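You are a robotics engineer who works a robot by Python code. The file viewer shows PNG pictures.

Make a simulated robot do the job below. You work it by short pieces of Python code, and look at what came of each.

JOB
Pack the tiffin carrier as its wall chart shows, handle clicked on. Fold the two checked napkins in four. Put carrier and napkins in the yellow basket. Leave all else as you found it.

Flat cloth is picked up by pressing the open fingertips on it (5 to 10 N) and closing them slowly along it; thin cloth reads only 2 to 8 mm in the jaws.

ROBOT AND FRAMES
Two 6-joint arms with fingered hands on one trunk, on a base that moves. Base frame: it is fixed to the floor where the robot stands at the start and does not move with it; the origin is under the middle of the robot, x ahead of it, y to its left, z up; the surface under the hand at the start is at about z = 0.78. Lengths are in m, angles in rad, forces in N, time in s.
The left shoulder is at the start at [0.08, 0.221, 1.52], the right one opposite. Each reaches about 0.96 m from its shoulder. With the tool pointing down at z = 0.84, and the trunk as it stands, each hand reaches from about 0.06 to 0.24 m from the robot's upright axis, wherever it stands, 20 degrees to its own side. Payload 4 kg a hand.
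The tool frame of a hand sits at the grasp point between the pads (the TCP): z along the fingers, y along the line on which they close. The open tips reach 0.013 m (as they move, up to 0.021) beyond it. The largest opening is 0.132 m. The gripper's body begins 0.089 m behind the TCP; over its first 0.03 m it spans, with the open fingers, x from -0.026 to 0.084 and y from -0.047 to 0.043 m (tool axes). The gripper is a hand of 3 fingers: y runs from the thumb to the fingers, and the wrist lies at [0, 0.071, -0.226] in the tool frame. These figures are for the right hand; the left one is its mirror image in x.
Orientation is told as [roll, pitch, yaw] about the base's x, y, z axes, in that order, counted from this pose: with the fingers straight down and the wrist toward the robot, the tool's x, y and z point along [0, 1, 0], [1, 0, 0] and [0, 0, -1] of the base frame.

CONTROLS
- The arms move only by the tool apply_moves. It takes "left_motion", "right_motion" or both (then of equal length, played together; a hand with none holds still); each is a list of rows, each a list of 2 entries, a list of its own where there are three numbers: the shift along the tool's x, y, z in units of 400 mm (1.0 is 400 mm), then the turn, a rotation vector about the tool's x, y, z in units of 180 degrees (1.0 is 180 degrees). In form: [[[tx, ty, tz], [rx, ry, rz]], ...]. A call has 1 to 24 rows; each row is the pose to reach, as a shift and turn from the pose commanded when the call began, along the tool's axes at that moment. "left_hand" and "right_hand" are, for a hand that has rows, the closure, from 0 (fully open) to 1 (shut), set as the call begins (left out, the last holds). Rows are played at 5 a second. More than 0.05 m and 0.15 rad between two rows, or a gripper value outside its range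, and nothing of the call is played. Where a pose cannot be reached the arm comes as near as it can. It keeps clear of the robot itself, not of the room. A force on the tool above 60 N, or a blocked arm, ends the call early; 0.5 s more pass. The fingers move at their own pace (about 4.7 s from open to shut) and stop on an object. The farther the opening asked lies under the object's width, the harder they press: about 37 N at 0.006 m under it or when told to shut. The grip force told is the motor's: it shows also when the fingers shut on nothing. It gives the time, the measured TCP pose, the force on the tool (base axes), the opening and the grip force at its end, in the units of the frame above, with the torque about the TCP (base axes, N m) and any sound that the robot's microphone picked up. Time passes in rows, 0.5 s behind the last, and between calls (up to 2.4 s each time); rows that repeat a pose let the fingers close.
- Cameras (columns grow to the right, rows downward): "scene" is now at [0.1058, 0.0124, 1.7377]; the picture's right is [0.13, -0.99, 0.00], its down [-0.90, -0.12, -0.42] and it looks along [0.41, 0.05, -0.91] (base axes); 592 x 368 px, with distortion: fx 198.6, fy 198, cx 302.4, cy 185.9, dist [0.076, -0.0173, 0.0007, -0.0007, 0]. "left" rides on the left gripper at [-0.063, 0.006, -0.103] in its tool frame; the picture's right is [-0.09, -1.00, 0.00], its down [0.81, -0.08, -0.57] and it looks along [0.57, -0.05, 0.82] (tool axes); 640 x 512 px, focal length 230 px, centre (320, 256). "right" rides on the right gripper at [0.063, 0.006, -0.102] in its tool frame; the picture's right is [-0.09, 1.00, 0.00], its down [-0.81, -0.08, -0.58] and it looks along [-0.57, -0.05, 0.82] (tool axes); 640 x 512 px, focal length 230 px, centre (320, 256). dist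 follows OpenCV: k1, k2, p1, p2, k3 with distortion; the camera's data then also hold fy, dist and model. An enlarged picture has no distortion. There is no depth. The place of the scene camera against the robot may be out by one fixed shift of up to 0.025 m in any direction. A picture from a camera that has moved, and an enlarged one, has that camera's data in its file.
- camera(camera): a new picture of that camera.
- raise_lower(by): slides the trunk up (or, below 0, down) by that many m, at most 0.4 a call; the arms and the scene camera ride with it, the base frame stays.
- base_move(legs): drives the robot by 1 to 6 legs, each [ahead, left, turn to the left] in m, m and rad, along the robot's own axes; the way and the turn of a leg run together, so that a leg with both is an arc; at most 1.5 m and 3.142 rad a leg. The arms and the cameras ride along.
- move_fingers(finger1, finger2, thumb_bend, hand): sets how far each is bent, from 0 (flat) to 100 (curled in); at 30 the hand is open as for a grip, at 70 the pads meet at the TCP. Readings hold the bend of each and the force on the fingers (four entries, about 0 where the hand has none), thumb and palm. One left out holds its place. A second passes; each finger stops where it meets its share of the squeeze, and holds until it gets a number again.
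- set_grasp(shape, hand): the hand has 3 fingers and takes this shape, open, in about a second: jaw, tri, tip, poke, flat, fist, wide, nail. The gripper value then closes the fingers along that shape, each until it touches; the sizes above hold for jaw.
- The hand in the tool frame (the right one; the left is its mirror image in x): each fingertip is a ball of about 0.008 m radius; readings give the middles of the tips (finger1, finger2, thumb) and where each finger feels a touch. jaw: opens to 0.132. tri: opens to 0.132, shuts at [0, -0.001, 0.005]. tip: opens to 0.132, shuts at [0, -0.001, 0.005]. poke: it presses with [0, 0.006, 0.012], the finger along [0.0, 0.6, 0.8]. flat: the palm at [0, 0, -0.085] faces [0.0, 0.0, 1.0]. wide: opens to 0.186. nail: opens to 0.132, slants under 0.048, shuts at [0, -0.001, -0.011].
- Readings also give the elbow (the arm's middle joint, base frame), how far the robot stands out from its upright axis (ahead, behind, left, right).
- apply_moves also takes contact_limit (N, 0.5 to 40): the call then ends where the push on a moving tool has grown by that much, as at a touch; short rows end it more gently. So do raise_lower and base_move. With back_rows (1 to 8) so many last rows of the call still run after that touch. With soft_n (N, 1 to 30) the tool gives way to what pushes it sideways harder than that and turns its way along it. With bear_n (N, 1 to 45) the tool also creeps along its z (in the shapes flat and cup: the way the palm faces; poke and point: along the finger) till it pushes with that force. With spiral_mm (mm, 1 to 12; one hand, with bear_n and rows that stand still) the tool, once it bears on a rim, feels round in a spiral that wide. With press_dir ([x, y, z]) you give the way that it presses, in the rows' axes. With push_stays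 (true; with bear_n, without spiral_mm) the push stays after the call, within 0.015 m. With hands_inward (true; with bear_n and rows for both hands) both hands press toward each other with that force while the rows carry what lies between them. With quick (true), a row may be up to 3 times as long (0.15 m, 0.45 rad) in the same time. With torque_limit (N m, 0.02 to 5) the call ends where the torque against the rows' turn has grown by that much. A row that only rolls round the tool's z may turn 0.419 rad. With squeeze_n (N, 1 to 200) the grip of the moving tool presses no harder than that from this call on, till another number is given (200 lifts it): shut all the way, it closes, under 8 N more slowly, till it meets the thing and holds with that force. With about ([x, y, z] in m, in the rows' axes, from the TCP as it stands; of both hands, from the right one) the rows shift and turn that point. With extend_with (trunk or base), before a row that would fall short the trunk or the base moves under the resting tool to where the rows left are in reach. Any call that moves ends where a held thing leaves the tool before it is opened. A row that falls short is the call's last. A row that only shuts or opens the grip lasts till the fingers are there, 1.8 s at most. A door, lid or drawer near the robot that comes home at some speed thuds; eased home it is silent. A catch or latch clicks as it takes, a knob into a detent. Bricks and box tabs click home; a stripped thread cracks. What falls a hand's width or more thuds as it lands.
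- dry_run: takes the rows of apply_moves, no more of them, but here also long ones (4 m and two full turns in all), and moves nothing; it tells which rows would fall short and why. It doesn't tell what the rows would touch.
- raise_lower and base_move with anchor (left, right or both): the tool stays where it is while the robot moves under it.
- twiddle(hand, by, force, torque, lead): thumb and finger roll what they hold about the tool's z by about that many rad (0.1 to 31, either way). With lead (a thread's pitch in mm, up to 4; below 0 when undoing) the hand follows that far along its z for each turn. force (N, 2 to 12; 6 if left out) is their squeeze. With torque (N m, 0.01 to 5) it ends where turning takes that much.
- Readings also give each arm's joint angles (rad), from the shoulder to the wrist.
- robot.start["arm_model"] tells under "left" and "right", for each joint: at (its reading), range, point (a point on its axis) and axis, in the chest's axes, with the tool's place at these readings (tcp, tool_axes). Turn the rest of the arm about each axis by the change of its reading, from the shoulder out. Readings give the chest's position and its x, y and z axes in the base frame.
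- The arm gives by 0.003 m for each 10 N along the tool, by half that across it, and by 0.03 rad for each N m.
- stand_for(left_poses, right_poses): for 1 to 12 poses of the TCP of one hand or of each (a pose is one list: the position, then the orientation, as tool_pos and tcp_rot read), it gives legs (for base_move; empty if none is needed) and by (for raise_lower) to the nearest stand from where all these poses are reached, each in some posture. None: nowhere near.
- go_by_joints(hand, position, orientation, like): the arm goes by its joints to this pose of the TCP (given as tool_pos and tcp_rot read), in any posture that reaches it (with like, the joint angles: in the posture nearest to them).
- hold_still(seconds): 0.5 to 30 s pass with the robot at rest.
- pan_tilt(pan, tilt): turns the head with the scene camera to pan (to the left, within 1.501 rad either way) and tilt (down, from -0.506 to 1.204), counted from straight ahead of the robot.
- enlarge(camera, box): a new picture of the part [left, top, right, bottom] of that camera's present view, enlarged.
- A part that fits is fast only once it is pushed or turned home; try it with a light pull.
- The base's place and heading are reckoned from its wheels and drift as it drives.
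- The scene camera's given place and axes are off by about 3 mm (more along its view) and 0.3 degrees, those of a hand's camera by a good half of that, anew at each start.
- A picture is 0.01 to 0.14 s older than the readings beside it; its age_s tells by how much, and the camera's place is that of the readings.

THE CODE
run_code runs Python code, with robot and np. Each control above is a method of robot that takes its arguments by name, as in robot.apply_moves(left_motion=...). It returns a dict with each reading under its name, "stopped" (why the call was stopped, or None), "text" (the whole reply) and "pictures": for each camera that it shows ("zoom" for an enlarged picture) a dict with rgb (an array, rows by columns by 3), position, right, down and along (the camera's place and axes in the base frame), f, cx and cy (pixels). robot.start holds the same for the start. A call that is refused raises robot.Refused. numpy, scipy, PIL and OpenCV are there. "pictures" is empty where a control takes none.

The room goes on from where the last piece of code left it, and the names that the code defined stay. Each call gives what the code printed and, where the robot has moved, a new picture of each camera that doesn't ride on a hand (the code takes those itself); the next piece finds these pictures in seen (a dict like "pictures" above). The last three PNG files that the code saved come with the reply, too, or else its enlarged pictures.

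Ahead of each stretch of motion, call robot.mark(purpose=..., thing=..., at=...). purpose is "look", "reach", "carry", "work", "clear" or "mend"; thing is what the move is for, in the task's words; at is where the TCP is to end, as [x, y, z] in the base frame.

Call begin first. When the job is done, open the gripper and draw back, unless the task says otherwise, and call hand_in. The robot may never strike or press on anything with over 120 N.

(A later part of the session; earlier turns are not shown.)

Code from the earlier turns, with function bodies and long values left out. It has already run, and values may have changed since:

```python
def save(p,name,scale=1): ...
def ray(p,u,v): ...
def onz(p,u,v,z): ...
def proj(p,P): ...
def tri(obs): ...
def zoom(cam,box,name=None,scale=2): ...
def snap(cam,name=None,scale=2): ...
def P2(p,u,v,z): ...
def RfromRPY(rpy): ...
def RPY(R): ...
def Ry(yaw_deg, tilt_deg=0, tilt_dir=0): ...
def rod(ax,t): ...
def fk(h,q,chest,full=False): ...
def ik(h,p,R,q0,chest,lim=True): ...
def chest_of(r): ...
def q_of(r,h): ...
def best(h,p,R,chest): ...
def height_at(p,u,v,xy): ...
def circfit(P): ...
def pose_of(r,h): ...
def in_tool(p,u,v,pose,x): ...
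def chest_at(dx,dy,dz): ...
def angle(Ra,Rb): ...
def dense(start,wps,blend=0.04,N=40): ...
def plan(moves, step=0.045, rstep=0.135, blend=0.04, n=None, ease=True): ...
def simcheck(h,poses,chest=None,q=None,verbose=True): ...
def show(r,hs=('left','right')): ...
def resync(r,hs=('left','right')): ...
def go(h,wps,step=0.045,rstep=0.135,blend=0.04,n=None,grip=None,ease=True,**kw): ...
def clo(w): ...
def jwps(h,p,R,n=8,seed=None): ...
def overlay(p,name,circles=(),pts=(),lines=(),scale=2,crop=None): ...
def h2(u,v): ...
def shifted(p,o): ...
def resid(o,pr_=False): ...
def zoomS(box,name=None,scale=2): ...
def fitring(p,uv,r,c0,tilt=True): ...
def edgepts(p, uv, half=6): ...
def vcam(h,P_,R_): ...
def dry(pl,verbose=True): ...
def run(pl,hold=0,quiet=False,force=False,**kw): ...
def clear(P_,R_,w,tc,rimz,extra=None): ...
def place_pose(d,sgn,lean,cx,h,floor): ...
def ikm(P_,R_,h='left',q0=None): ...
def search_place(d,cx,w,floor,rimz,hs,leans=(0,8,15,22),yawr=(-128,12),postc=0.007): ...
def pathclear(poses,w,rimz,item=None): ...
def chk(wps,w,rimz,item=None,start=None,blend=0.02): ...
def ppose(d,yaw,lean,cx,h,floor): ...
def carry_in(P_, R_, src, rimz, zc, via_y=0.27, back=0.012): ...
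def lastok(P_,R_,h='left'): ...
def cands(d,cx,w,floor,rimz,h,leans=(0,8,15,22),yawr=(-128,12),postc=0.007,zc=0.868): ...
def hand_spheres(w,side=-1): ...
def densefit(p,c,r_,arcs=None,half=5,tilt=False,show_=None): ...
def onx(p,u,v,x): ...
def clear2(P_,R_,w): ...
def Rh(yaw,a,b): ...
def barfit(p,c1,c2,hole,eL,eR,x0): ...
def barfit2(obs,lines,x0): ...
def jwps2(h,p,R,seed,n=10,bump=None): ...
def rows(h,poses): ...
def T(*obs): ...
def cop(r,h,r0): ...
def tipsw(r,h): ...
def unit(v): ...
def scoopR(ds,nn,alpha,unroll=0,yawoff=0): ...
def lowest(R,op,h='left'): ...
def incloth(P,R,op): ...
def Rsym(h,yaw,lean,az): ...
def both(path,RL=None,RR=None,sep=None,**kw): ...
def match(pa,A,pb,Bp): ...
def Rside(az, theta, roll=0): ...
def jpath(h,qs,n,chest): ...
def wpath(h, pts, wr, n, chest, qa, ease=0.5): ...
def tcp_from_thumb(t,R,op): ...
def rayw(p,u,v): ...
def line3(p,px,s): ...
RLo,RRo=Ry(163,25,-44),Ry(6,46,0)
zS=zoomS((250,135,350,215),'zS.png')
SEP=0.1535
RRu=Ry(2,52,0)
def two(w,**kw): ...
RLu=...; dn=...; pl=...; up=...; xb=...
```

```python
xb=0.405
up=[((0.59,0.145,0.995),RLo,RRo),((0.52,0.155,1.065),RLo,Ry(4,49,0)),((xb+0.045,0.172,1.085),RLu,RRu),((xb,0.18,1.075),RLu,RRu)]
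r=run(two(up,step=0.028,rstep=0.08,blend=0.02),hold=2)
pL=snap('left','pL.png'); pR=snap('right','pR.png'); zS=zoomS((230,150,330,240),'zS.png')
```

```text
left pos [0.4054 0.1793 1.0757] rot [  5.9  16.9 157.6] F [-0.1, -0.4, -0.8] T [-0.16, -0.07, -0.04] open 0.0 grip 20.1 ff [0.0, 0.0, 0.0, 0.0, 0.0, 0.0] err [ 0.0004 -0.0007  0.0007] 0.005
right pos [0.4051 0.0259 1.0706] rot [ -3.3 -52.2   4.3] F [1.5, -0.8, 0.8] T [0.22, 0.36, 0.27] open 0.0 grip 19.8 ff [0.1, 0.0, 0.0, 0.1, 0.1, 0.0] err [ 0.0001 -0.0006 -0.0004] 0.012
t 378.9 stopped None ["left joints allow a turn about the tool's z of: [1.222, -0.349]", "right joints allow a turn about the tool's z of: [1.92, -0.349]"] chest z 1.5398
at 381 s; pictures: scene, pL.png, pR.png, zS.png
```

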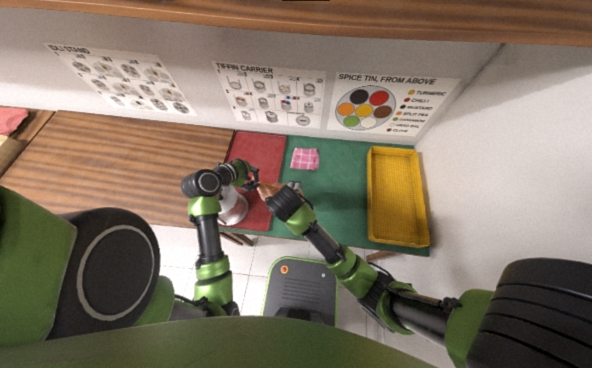

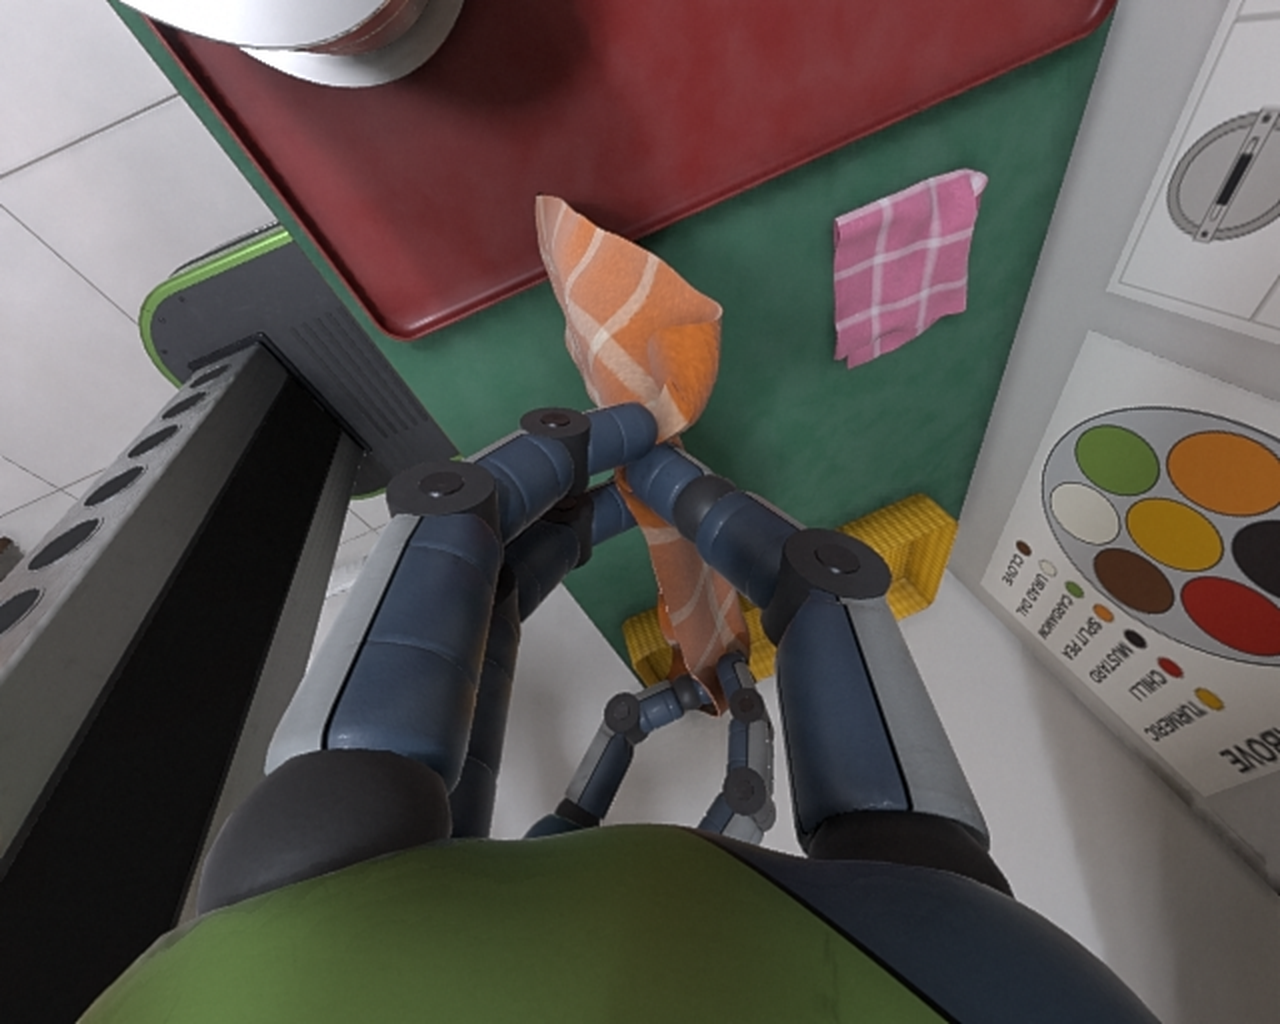

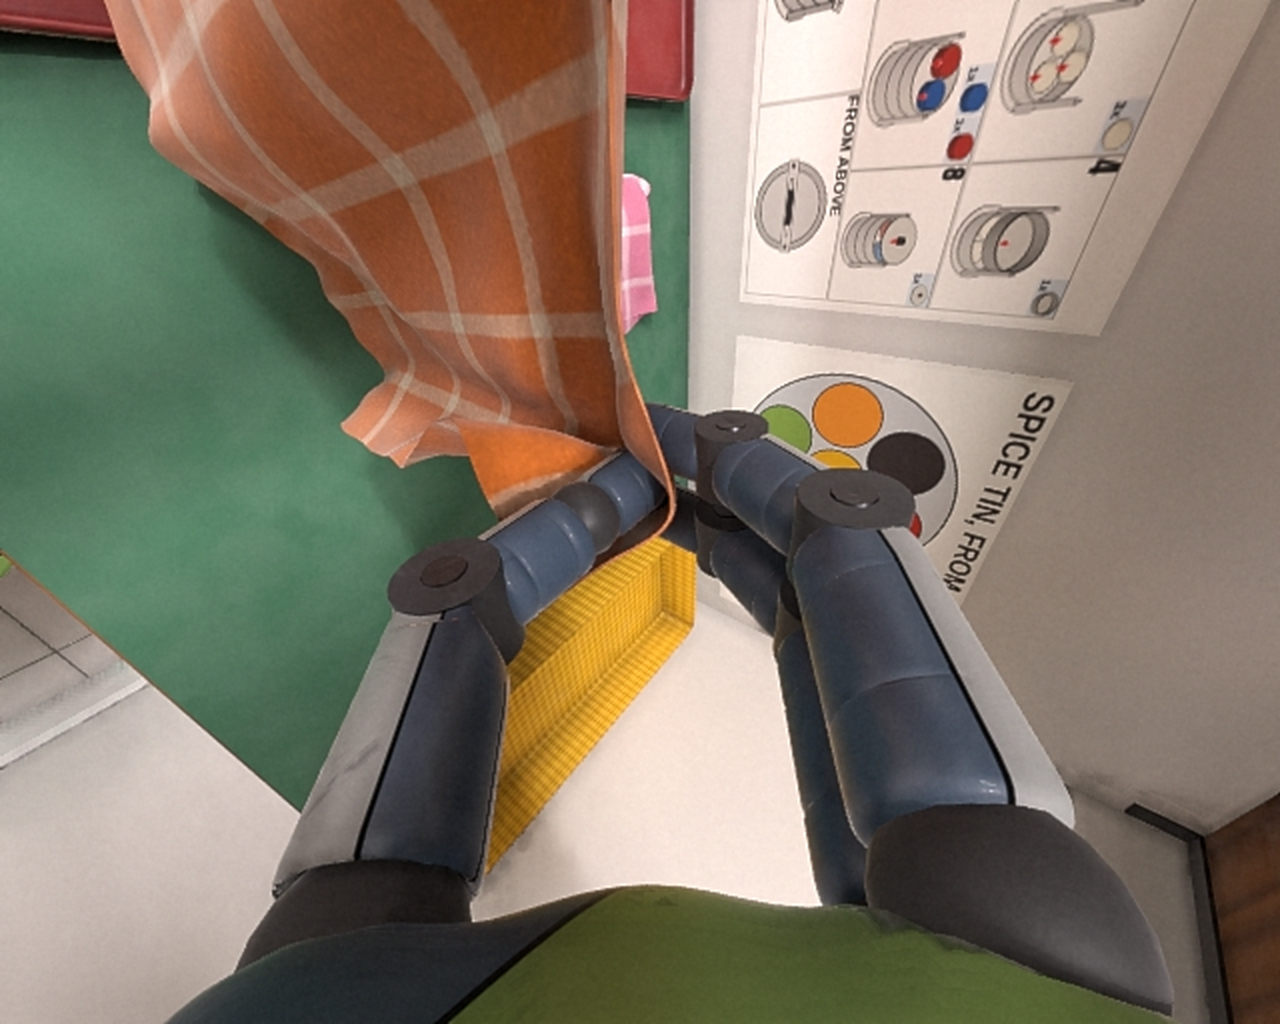

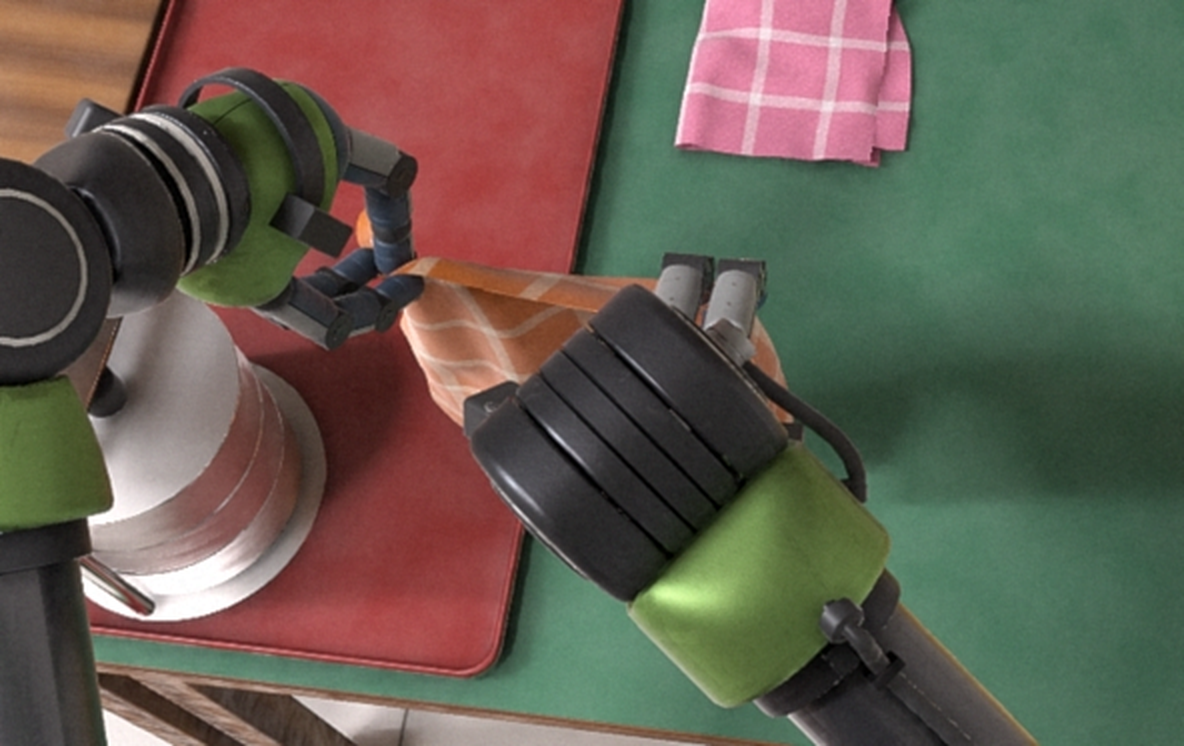

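```python
print(P2(pL,538,196,0.81).round(3),P2(pR,341,427,0.81).round(3))
dn=[((0.437,0.179,1.046),RLu,RRu),((0.48,0.172,0.998),RLo,Ry(5,49,0)),((0.53,0.161,0.945),RLo,RRo),((0.58,0.151,0.902),RLo,RRo),((0.635,0.146,0.89),RLo,RRo)]
robot.mark(purpose='work',thing='lay the orange napkin on the mat',at=list(dn[-1][0]))
r=run(two(dn,step=0.02,rstep=0.06,blend=0.02),hold=1)
pL=snap('left','pL.png'); pR=snap('right','pR.png'); zS=zoomS((250,135,350,215),'zS.png')
```

```text
[0.421 0.201 0.81 ] [ 0.421 -0.028  0.81 ]
left pos [0.6341 0.1449 0.8903] rot [ 11.9  21.9 164.9] F [-0.9, -0.4, -1.3] T [-0.16, -0.23, 0.0] open 0.0 grip 19.6 ff [0.0, 0.0, 0.0, 0.0, 0.0, 0.0] err [-0.0009 -0.0011  0.0003] 0.009
right pos [ 0.6361 -0.0075  0.8874] rot [ -6.4 -45.9   9.2] F [0.8, -0.7, 0.4] T [0.2, 0.21, 0.2] open 0.0 grip 19.7 ff [0.0, 0.0, 0.0, 0.0, 0.0, 0.0] err [0.0011 0.     0.0014] 0.009
t 385.1 stopped None ["left joints allow a turn about the tool's z of: [5.585, -0.175]", "right joints allow a turn about the tool's z of: [1.92, -3.665]"] chest z 1.5398
at 385 s; pictures: scene, pL.png, pR.png, zS.png
```

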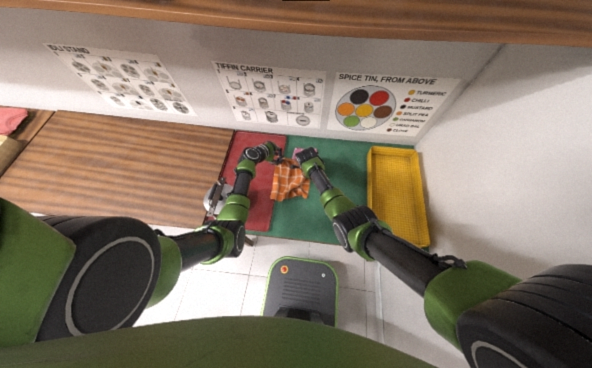

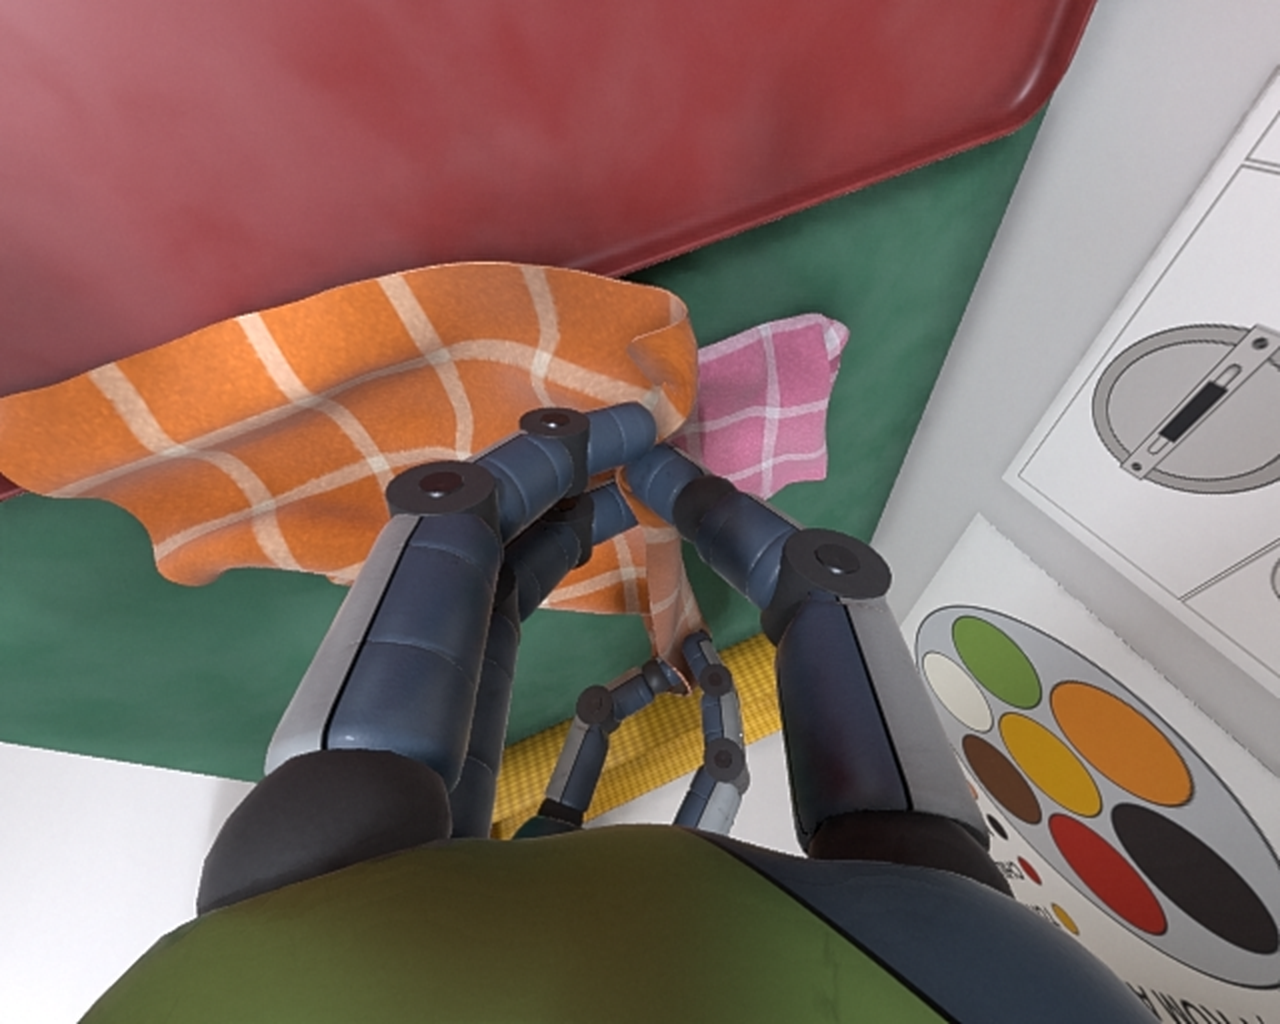

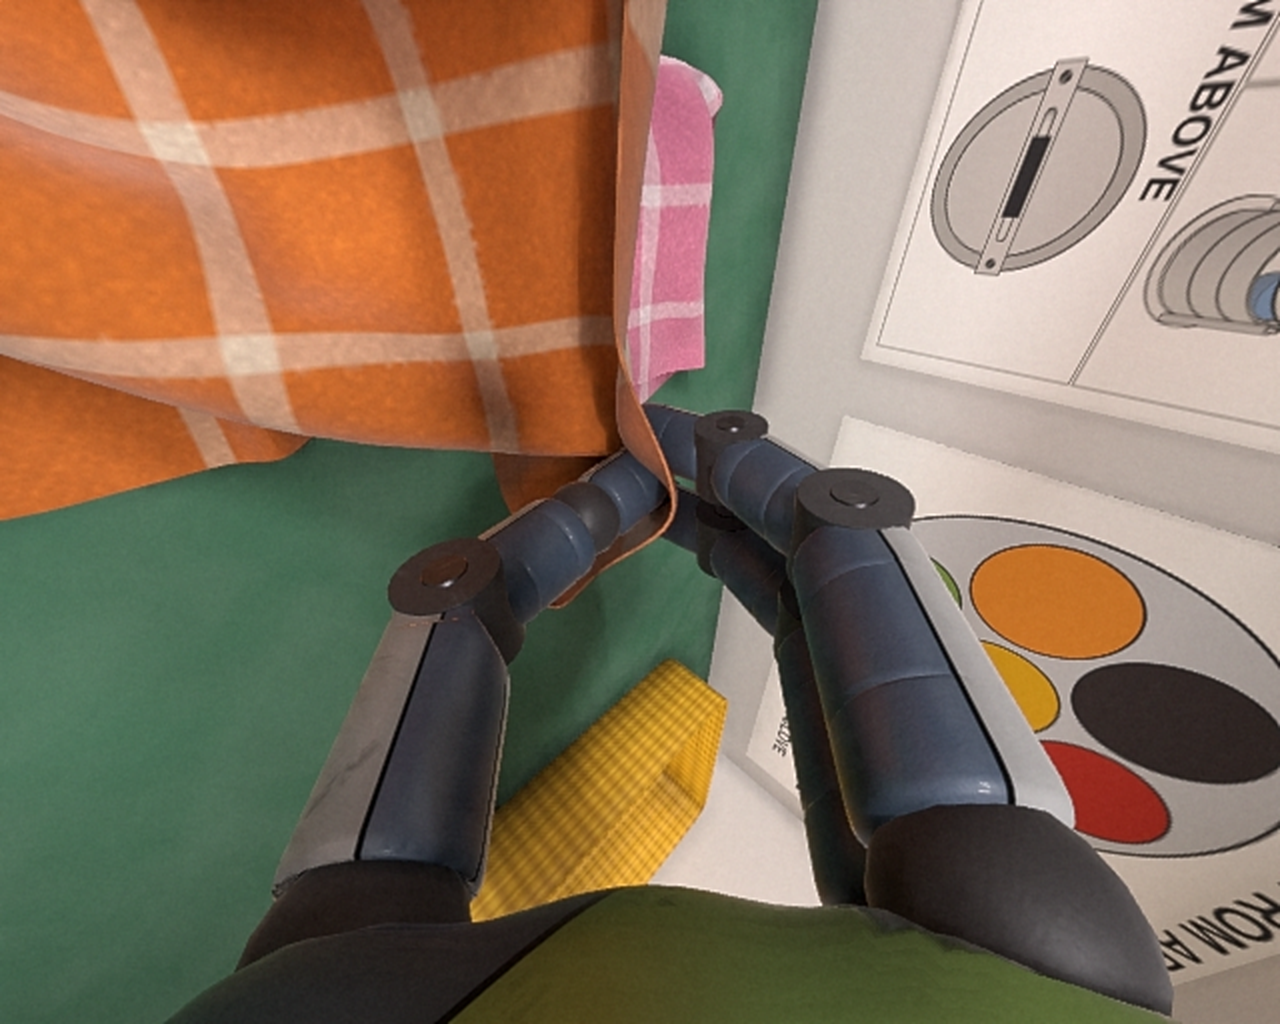

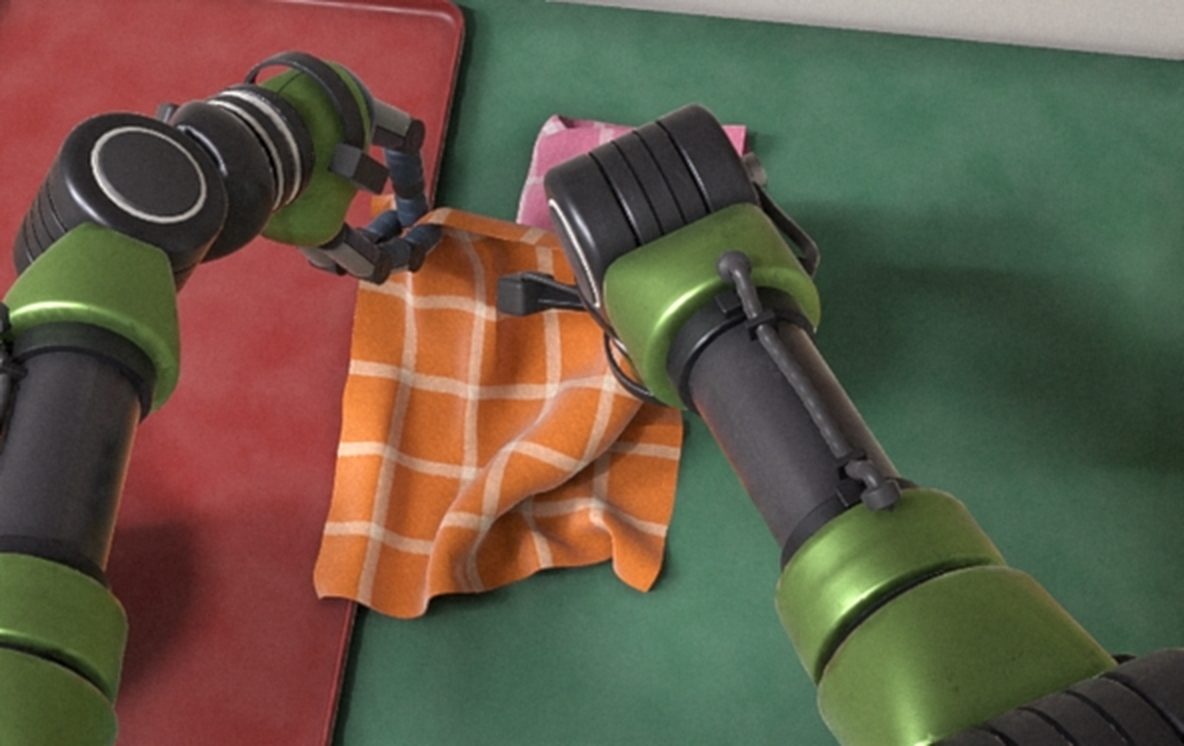

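```python
zS2=zoomS((268,170,318,205),'zS2.png')
zL=zoom('left',(0,130,260,320),'zL.png')
for nm,u,v,z in[('BL',319,597,0.795),('s5',362,602,0.795),('bulge',410,617,0.783),('s3',472,592,0.79),('s2',545,567,0.79),('s1',612,560,0.79),('BR',647,591,0.783),('Rs1',667,530,0.783),('Rs2',680,453,0.783),('Ls1',325,527,0.797),('Ls2',337,449,0.797),('Ls3',350,367,0.80)]: print(nm,P2(zS,u,v,z).round(3))
```

```text
BL [0.446 0.17  0.795]
s5 [0.446 0.146 0.795]
bulge [0.445 0.12  0.783]
s3 [0.461 0.088 0.79 ]
s2 [0.481 0.05  0.79 ]
s1 [0.49  0.014 0.79 ]
BR [ 0.477 -0.007  0.783]
Rs1 [ 0.515 -0.014  0.783]
Rs2 [ 0.564 -0.016  0.783]
Ls1 [0.486 0.174 0.797]
Ls2 [0.534 0.177 0.797]
Ls3 [0.586 0.179 0.8  ]
at 385 s; pictures: zS2.png, zL.png
```

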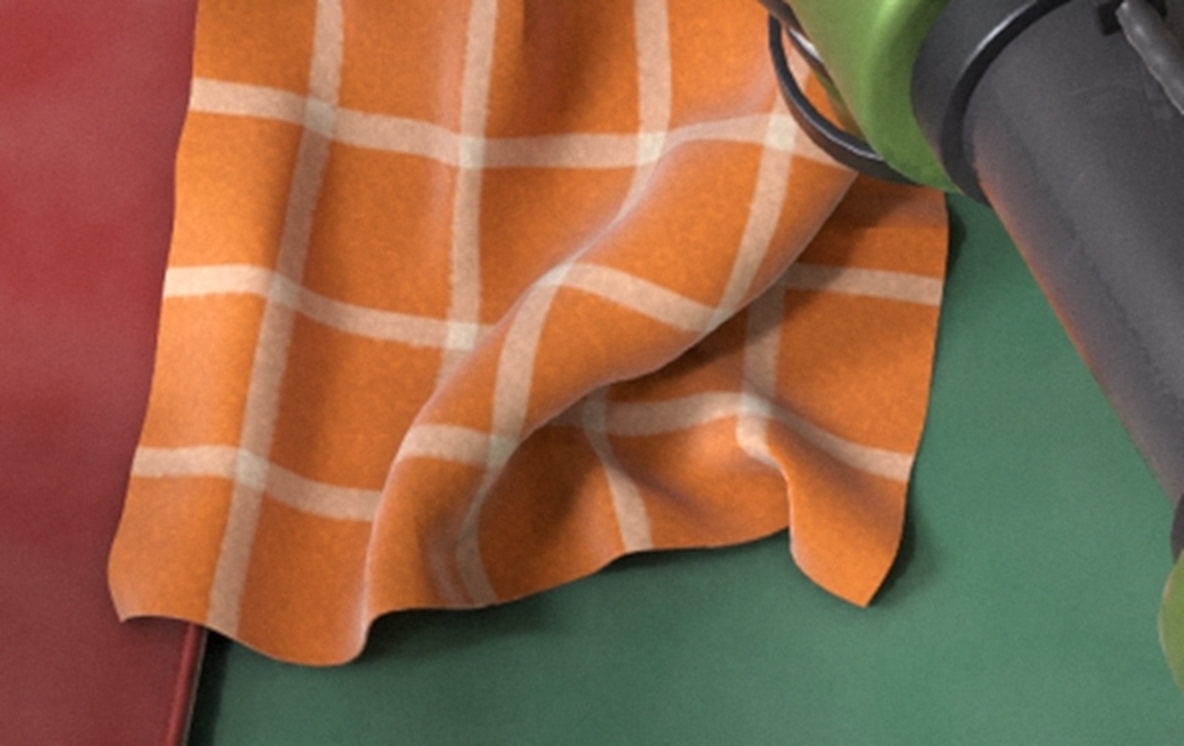

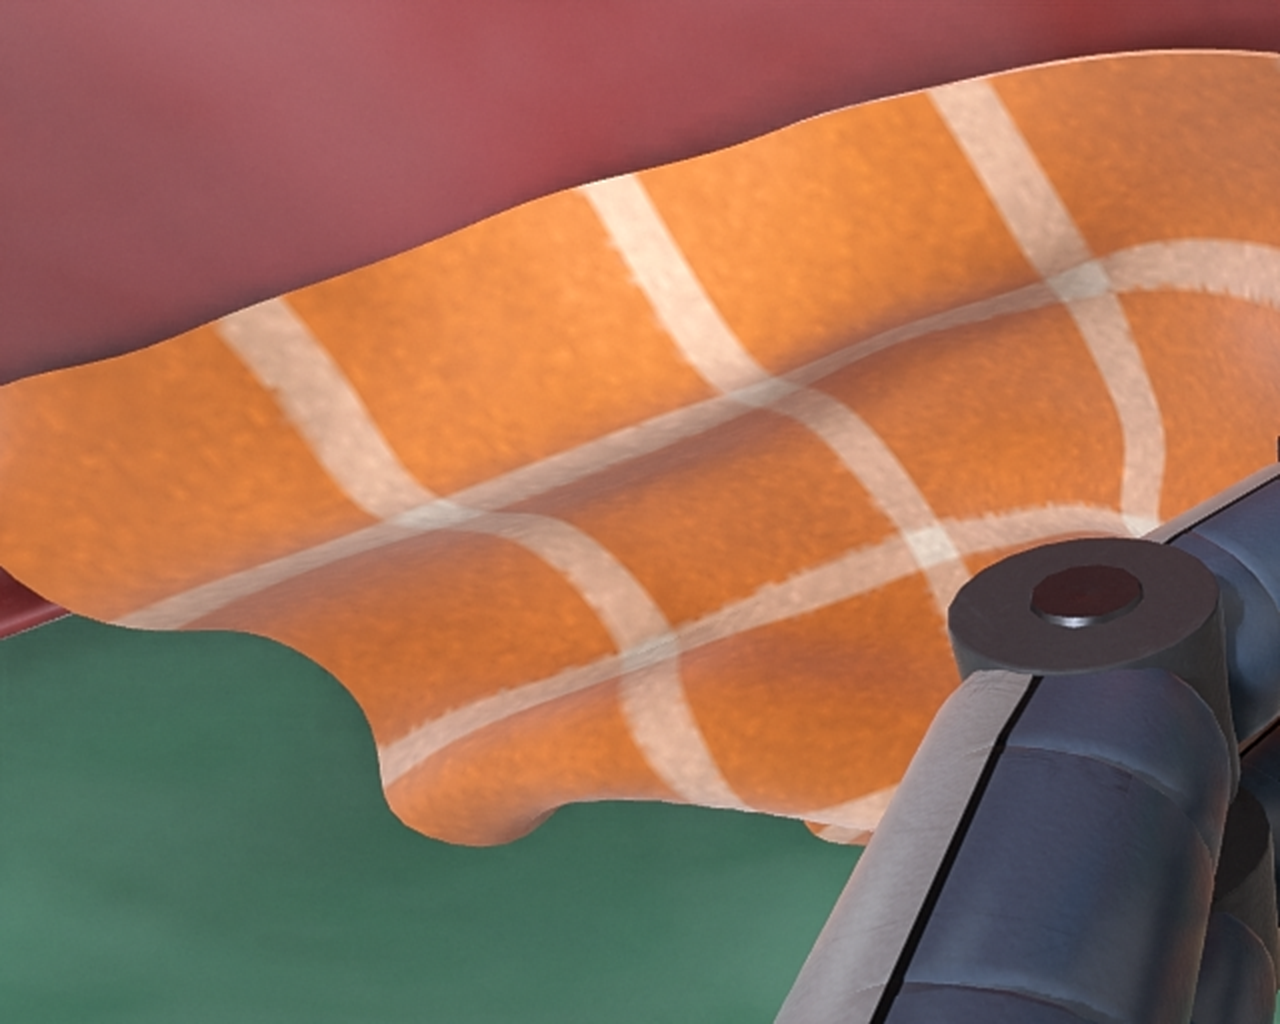

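```python
RLu=Ry(164,24,-48);RRu=Ry(5,50,0)
up=[((0.585,0.145,0.925),RLo,RRo),((0.525,0.143,0.99),RLo,RRo),((0.475,0.14,1.042),RLu,Ry(5,49,0)),((0.44,0.137,1.064),RLu,RRu)]
robot.mark(purpose='mend',thing='lift the orange napkin to lay it again without the ridge',at=list(up[-1][0]))
r=run(two(up,step=0.026,rstep=0.08,blend=0.02),hold=2)
pL=snap('left','pL.png'); pR=snap('right','pR.png'); zS=zoomS((250,150,340,230),'zS.png')
```

```text
left pos [0.44   0.1362 1.0648] rot [ 13.1  20.  166. ] F [0.3, -1.2, -0.9] T [-0.08, -0.02, -0.05] open 0.0 grip 19.9 ff [0.0, 0.0, 0.0, 0.1, 0.0, 0.1] err [ 0.     -0.0008  0.0008] 0.007
right pos [ 0.4405 -0.0171  1.06  ] rot [ -6.1 -49.7   8. ] F [1.5, -0.5, 0.2] T [0.21, 0.29, 0.27] open 0.0 grip 19.9 ff [0.0, 0.1, 0.0, 0.0, 0.0, 0.1] err [ 0.0005 -0.0006  0.    ] 0.003
t 388.6 stopped None ["left joints allow a turn about the tool's z of: [1.571, -0.175]", "right joints allow a turn about the tool's z of: [2.094, -0.524]"] chest z 1.5398
at 391 s; pictures: scene, pL.png, pR.png, zS.png
```

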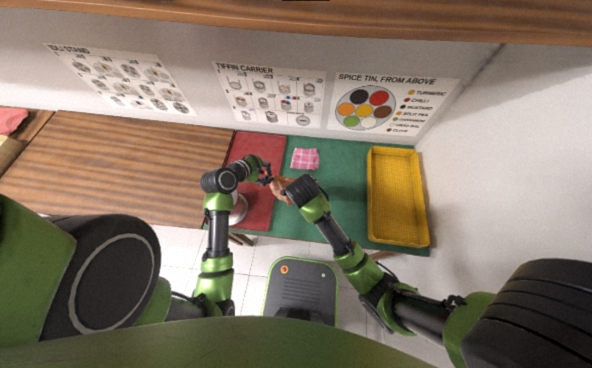

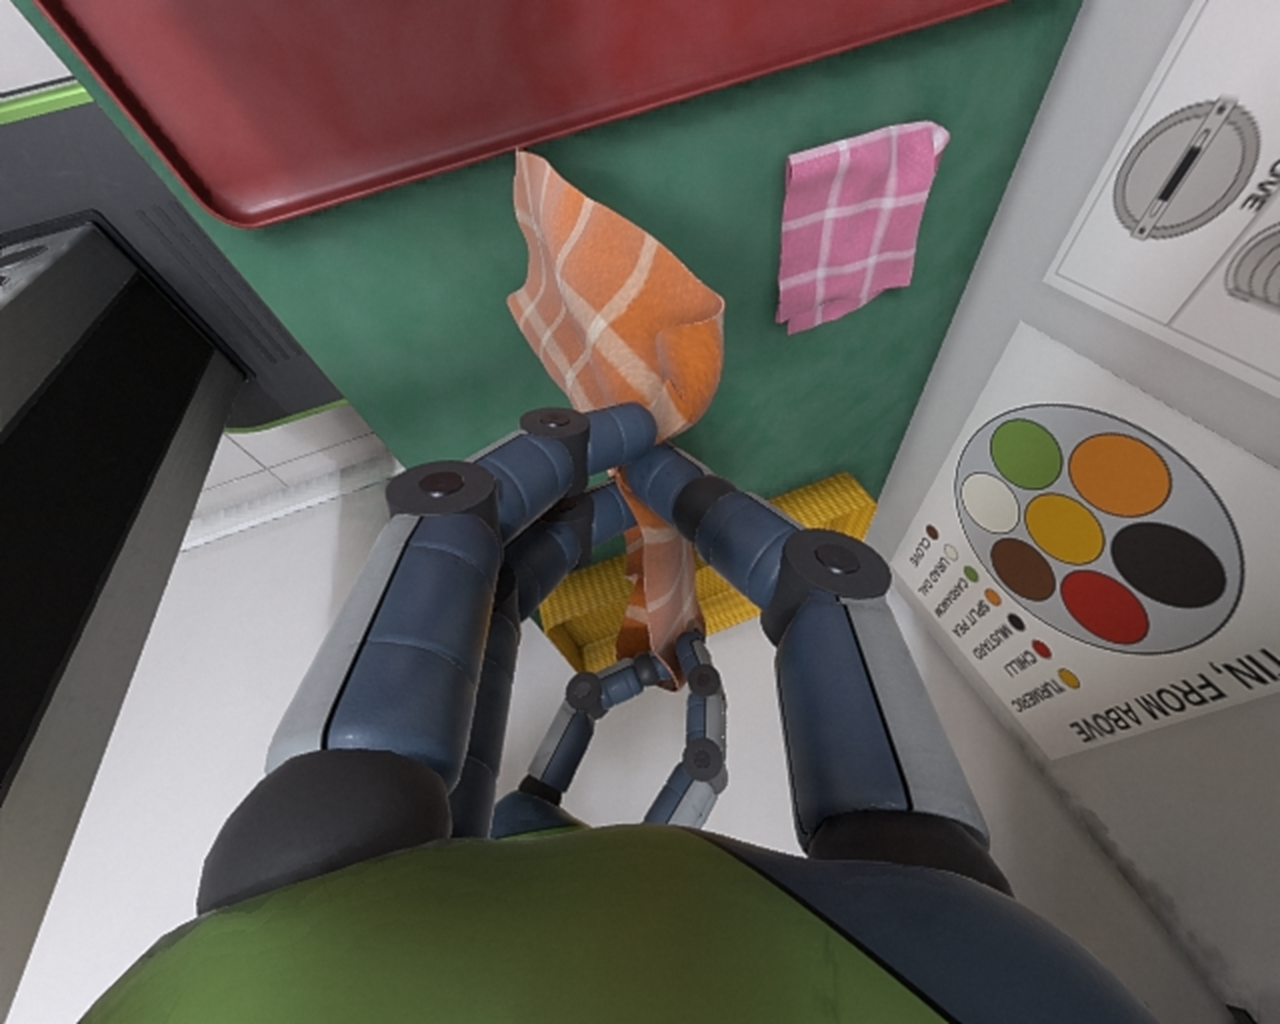

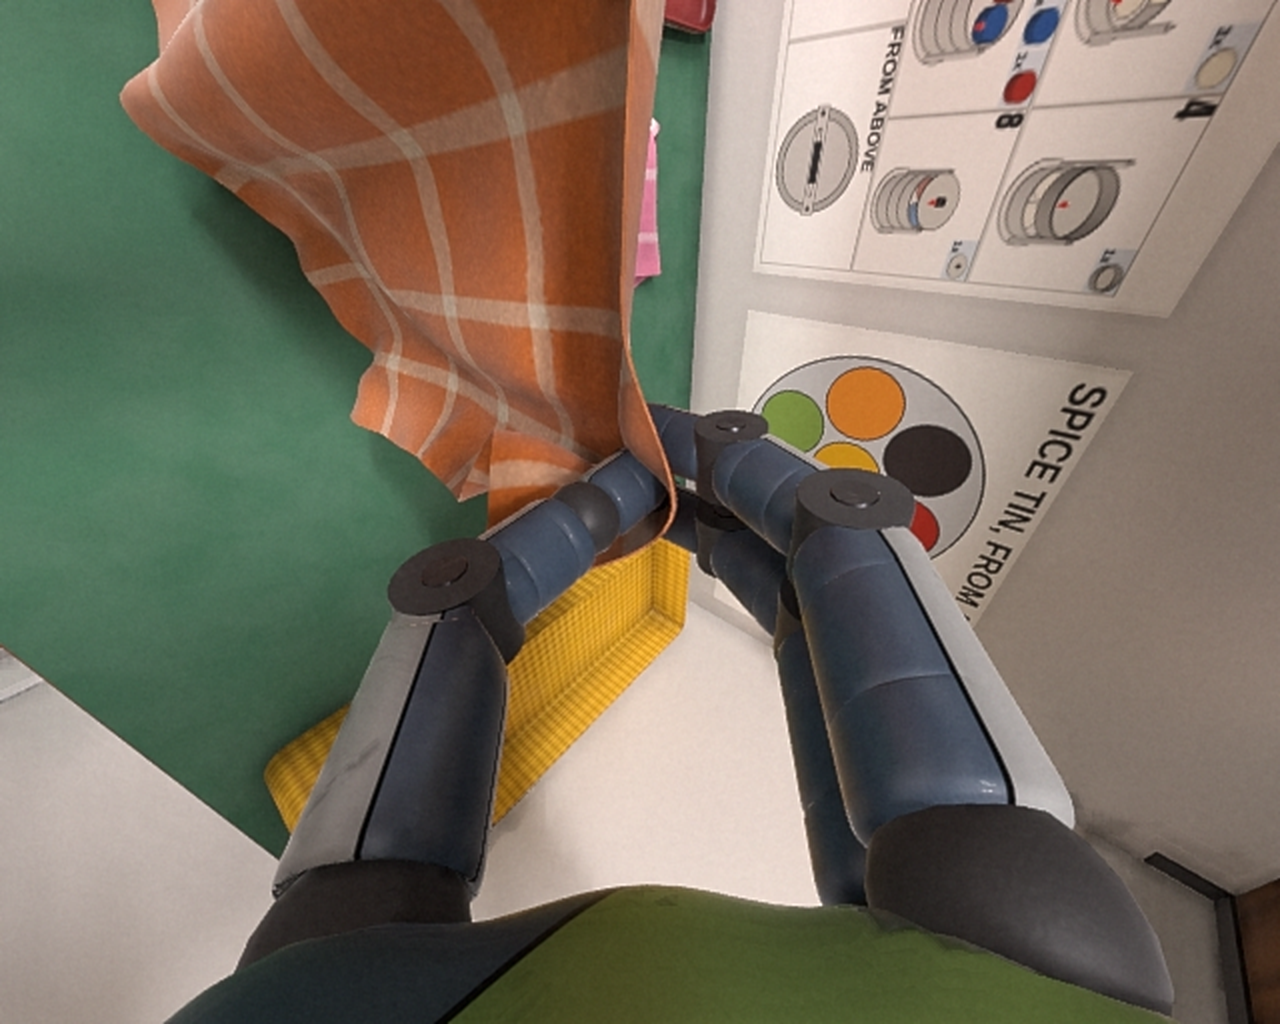

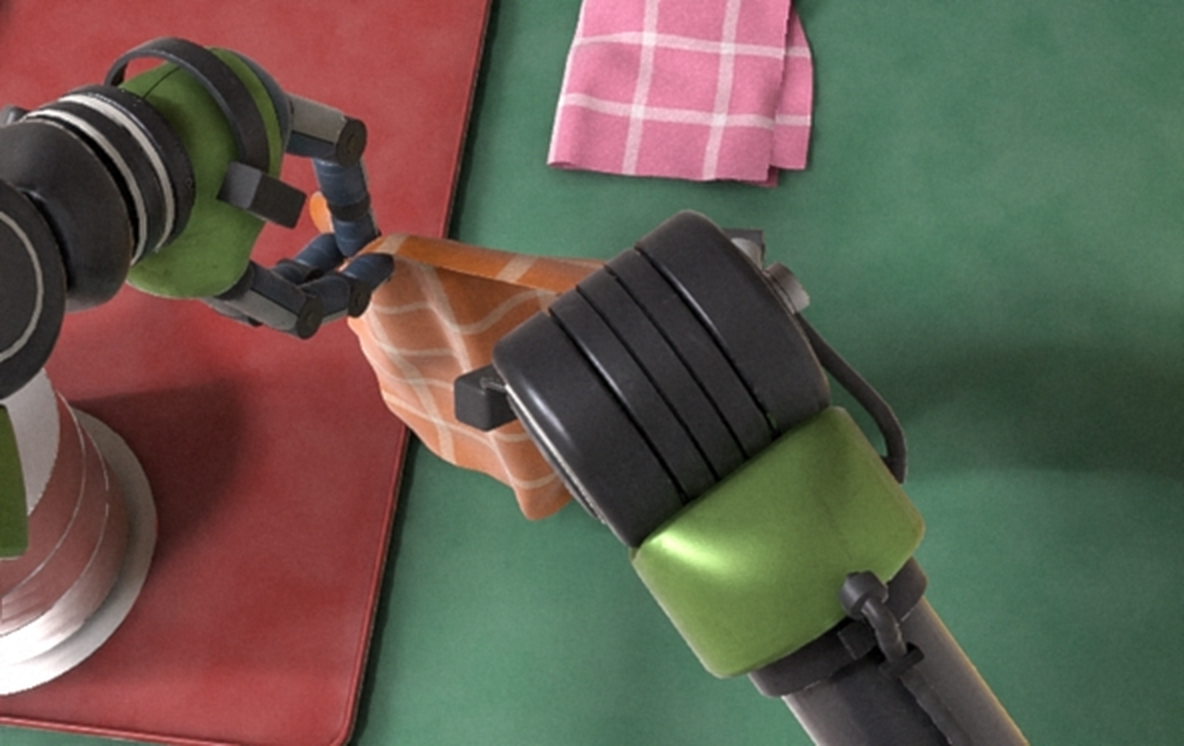

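```python
for z in(0.79,0.797,0.805):print(z,'BL',P2(pL,517,150,z).round(3),'BR',P2(pR,352,418,z).round(3),'s4',P2(pL,507,300,z).round(3),P2(zS,530,519,z).round(3))
print(T((pL,507,300),(zS,530,519),(pR,121,97)))
print('rim',P2(pL,517,140,0.797).round(3),P2(pL,517,148,0.797).round(3))
zL=zoom('left',(220,50,320,130),'zL.png')
```

```text
0.79 BL [0.455 0.148 0.79 ] BR [ 0.459 -0.08   0.79 ] s4 [0.417 0.065 0.79 ] [0.423 0.075 0.79 ]
0.797 BL [0.455 0.15  0.797] BR [ 0.457 -0.078  0.797] s4 [0.418 0.069 0.797] [0.421 0.074 0.797]
0.805 BL [0.454 0.152 0.805] BR [ 0.455 -0.075  0.805] s4 [0.418 0.072 0.805] [0.418 0.073 0.805]
(array([0.4172, 0.0744, 0.8089]), [0.0009, 0.0014, 0.0019])
rim [0.456 0.154 0.797] [0.455 0.151 0.797]
at 391 s; pictures: zL.png
```

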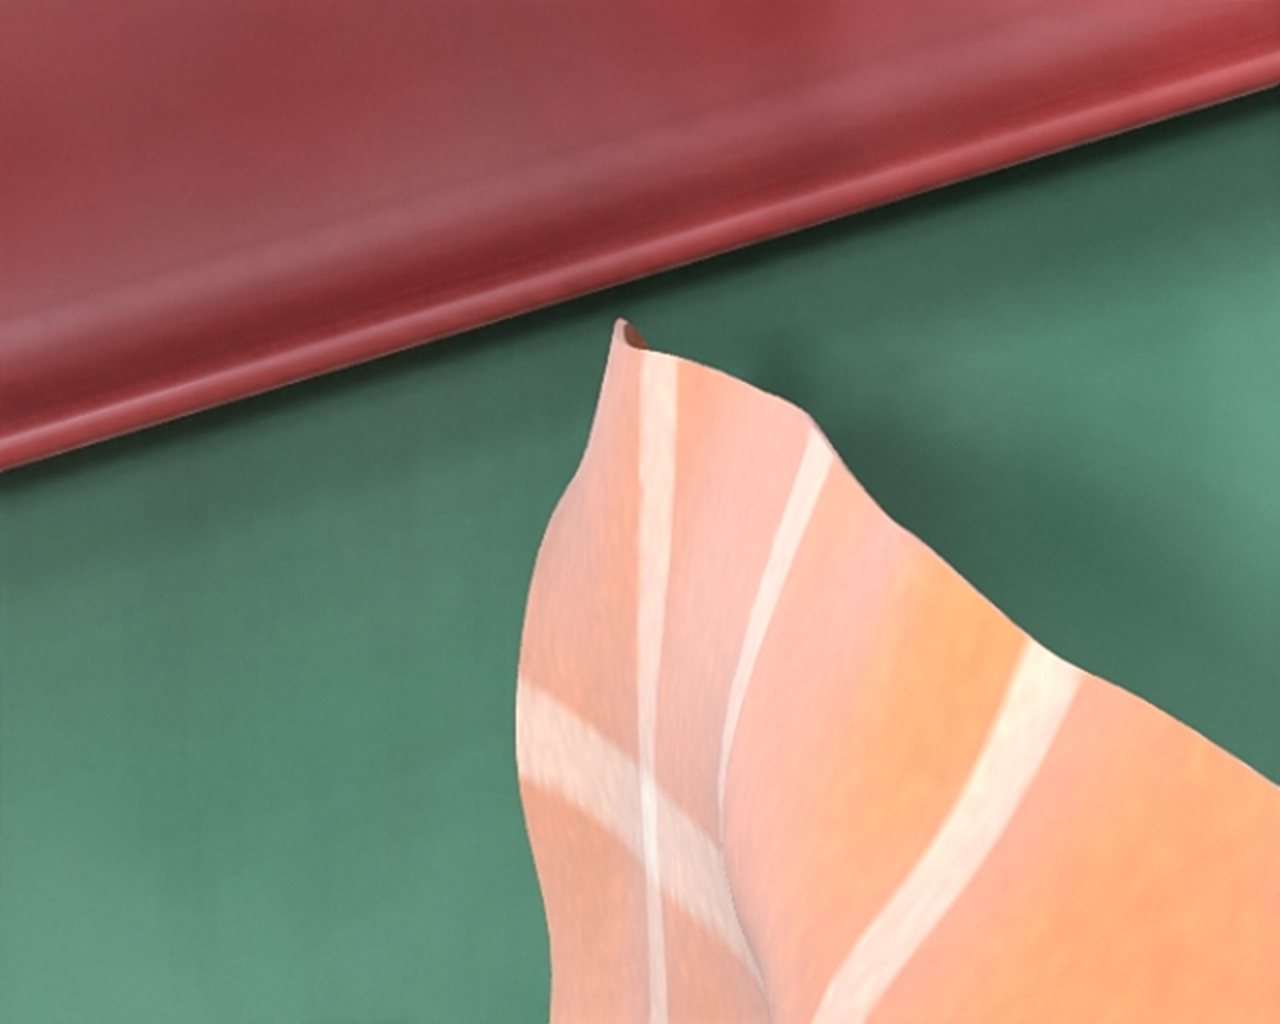

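```python
dn=[((0.447,0.154,1.067),RLu,RRu),((0.474,0.156,1.04),RLu,RRu),((0.515,0.167,0.996),RLo,Ry(5,48,0)),((0.563,0.176,0.943),RLo,RRo),((0.607,0.177,0.903),RLo,RRo),((0.648,0.176,0.891),RLo,RRo)]
robot.mark(purpose='work',thing='lay the orange napkin on the mat',at=list(dn[-1][0]))
r=run(two(dn,step=0.017,rstep=0.06,blend=0.008),hold=1)
pL=snap('left','pL.png'); pR=snap('right','pR.png'); zS=zoomS((250,135,350,215),'zS.png')
```

```text
left pos [0.6475 0.1751 0.8909] rot [ 11.9  21.9 165.2] F [-0.5, 0.0, -1.6] T [-0.22, -0.18, -0.07] open 0.0 grip 19.9 ff [0.0, 0.1, 0.1, 0.0, 0.1, 0.0] err [-0.0005 -0.0009 -0.0001] 0.005
right pos [0.6493 0.0229 0.8875] rot [ -6.5 -45.8   9.1] F [1.0, -1.1, 0.6] T [0.21, 0.26, 0.24] open 0.0 grip 19.8 ff [0.0, 0.1, 0.1, 0.0, 0.0, 0.0] err [0.0013 0.0004 0.0005] 0.006
t 395.5 stopped None ["left joints allow a turn about the tool's z of: [5.585, -0.349]", "right joints allow a turn about the tool's z of: [1.92, -0.698]"] chest z 1.5398
at 396 s; pictures: scene, pL.png, pR.png, zS.png
```

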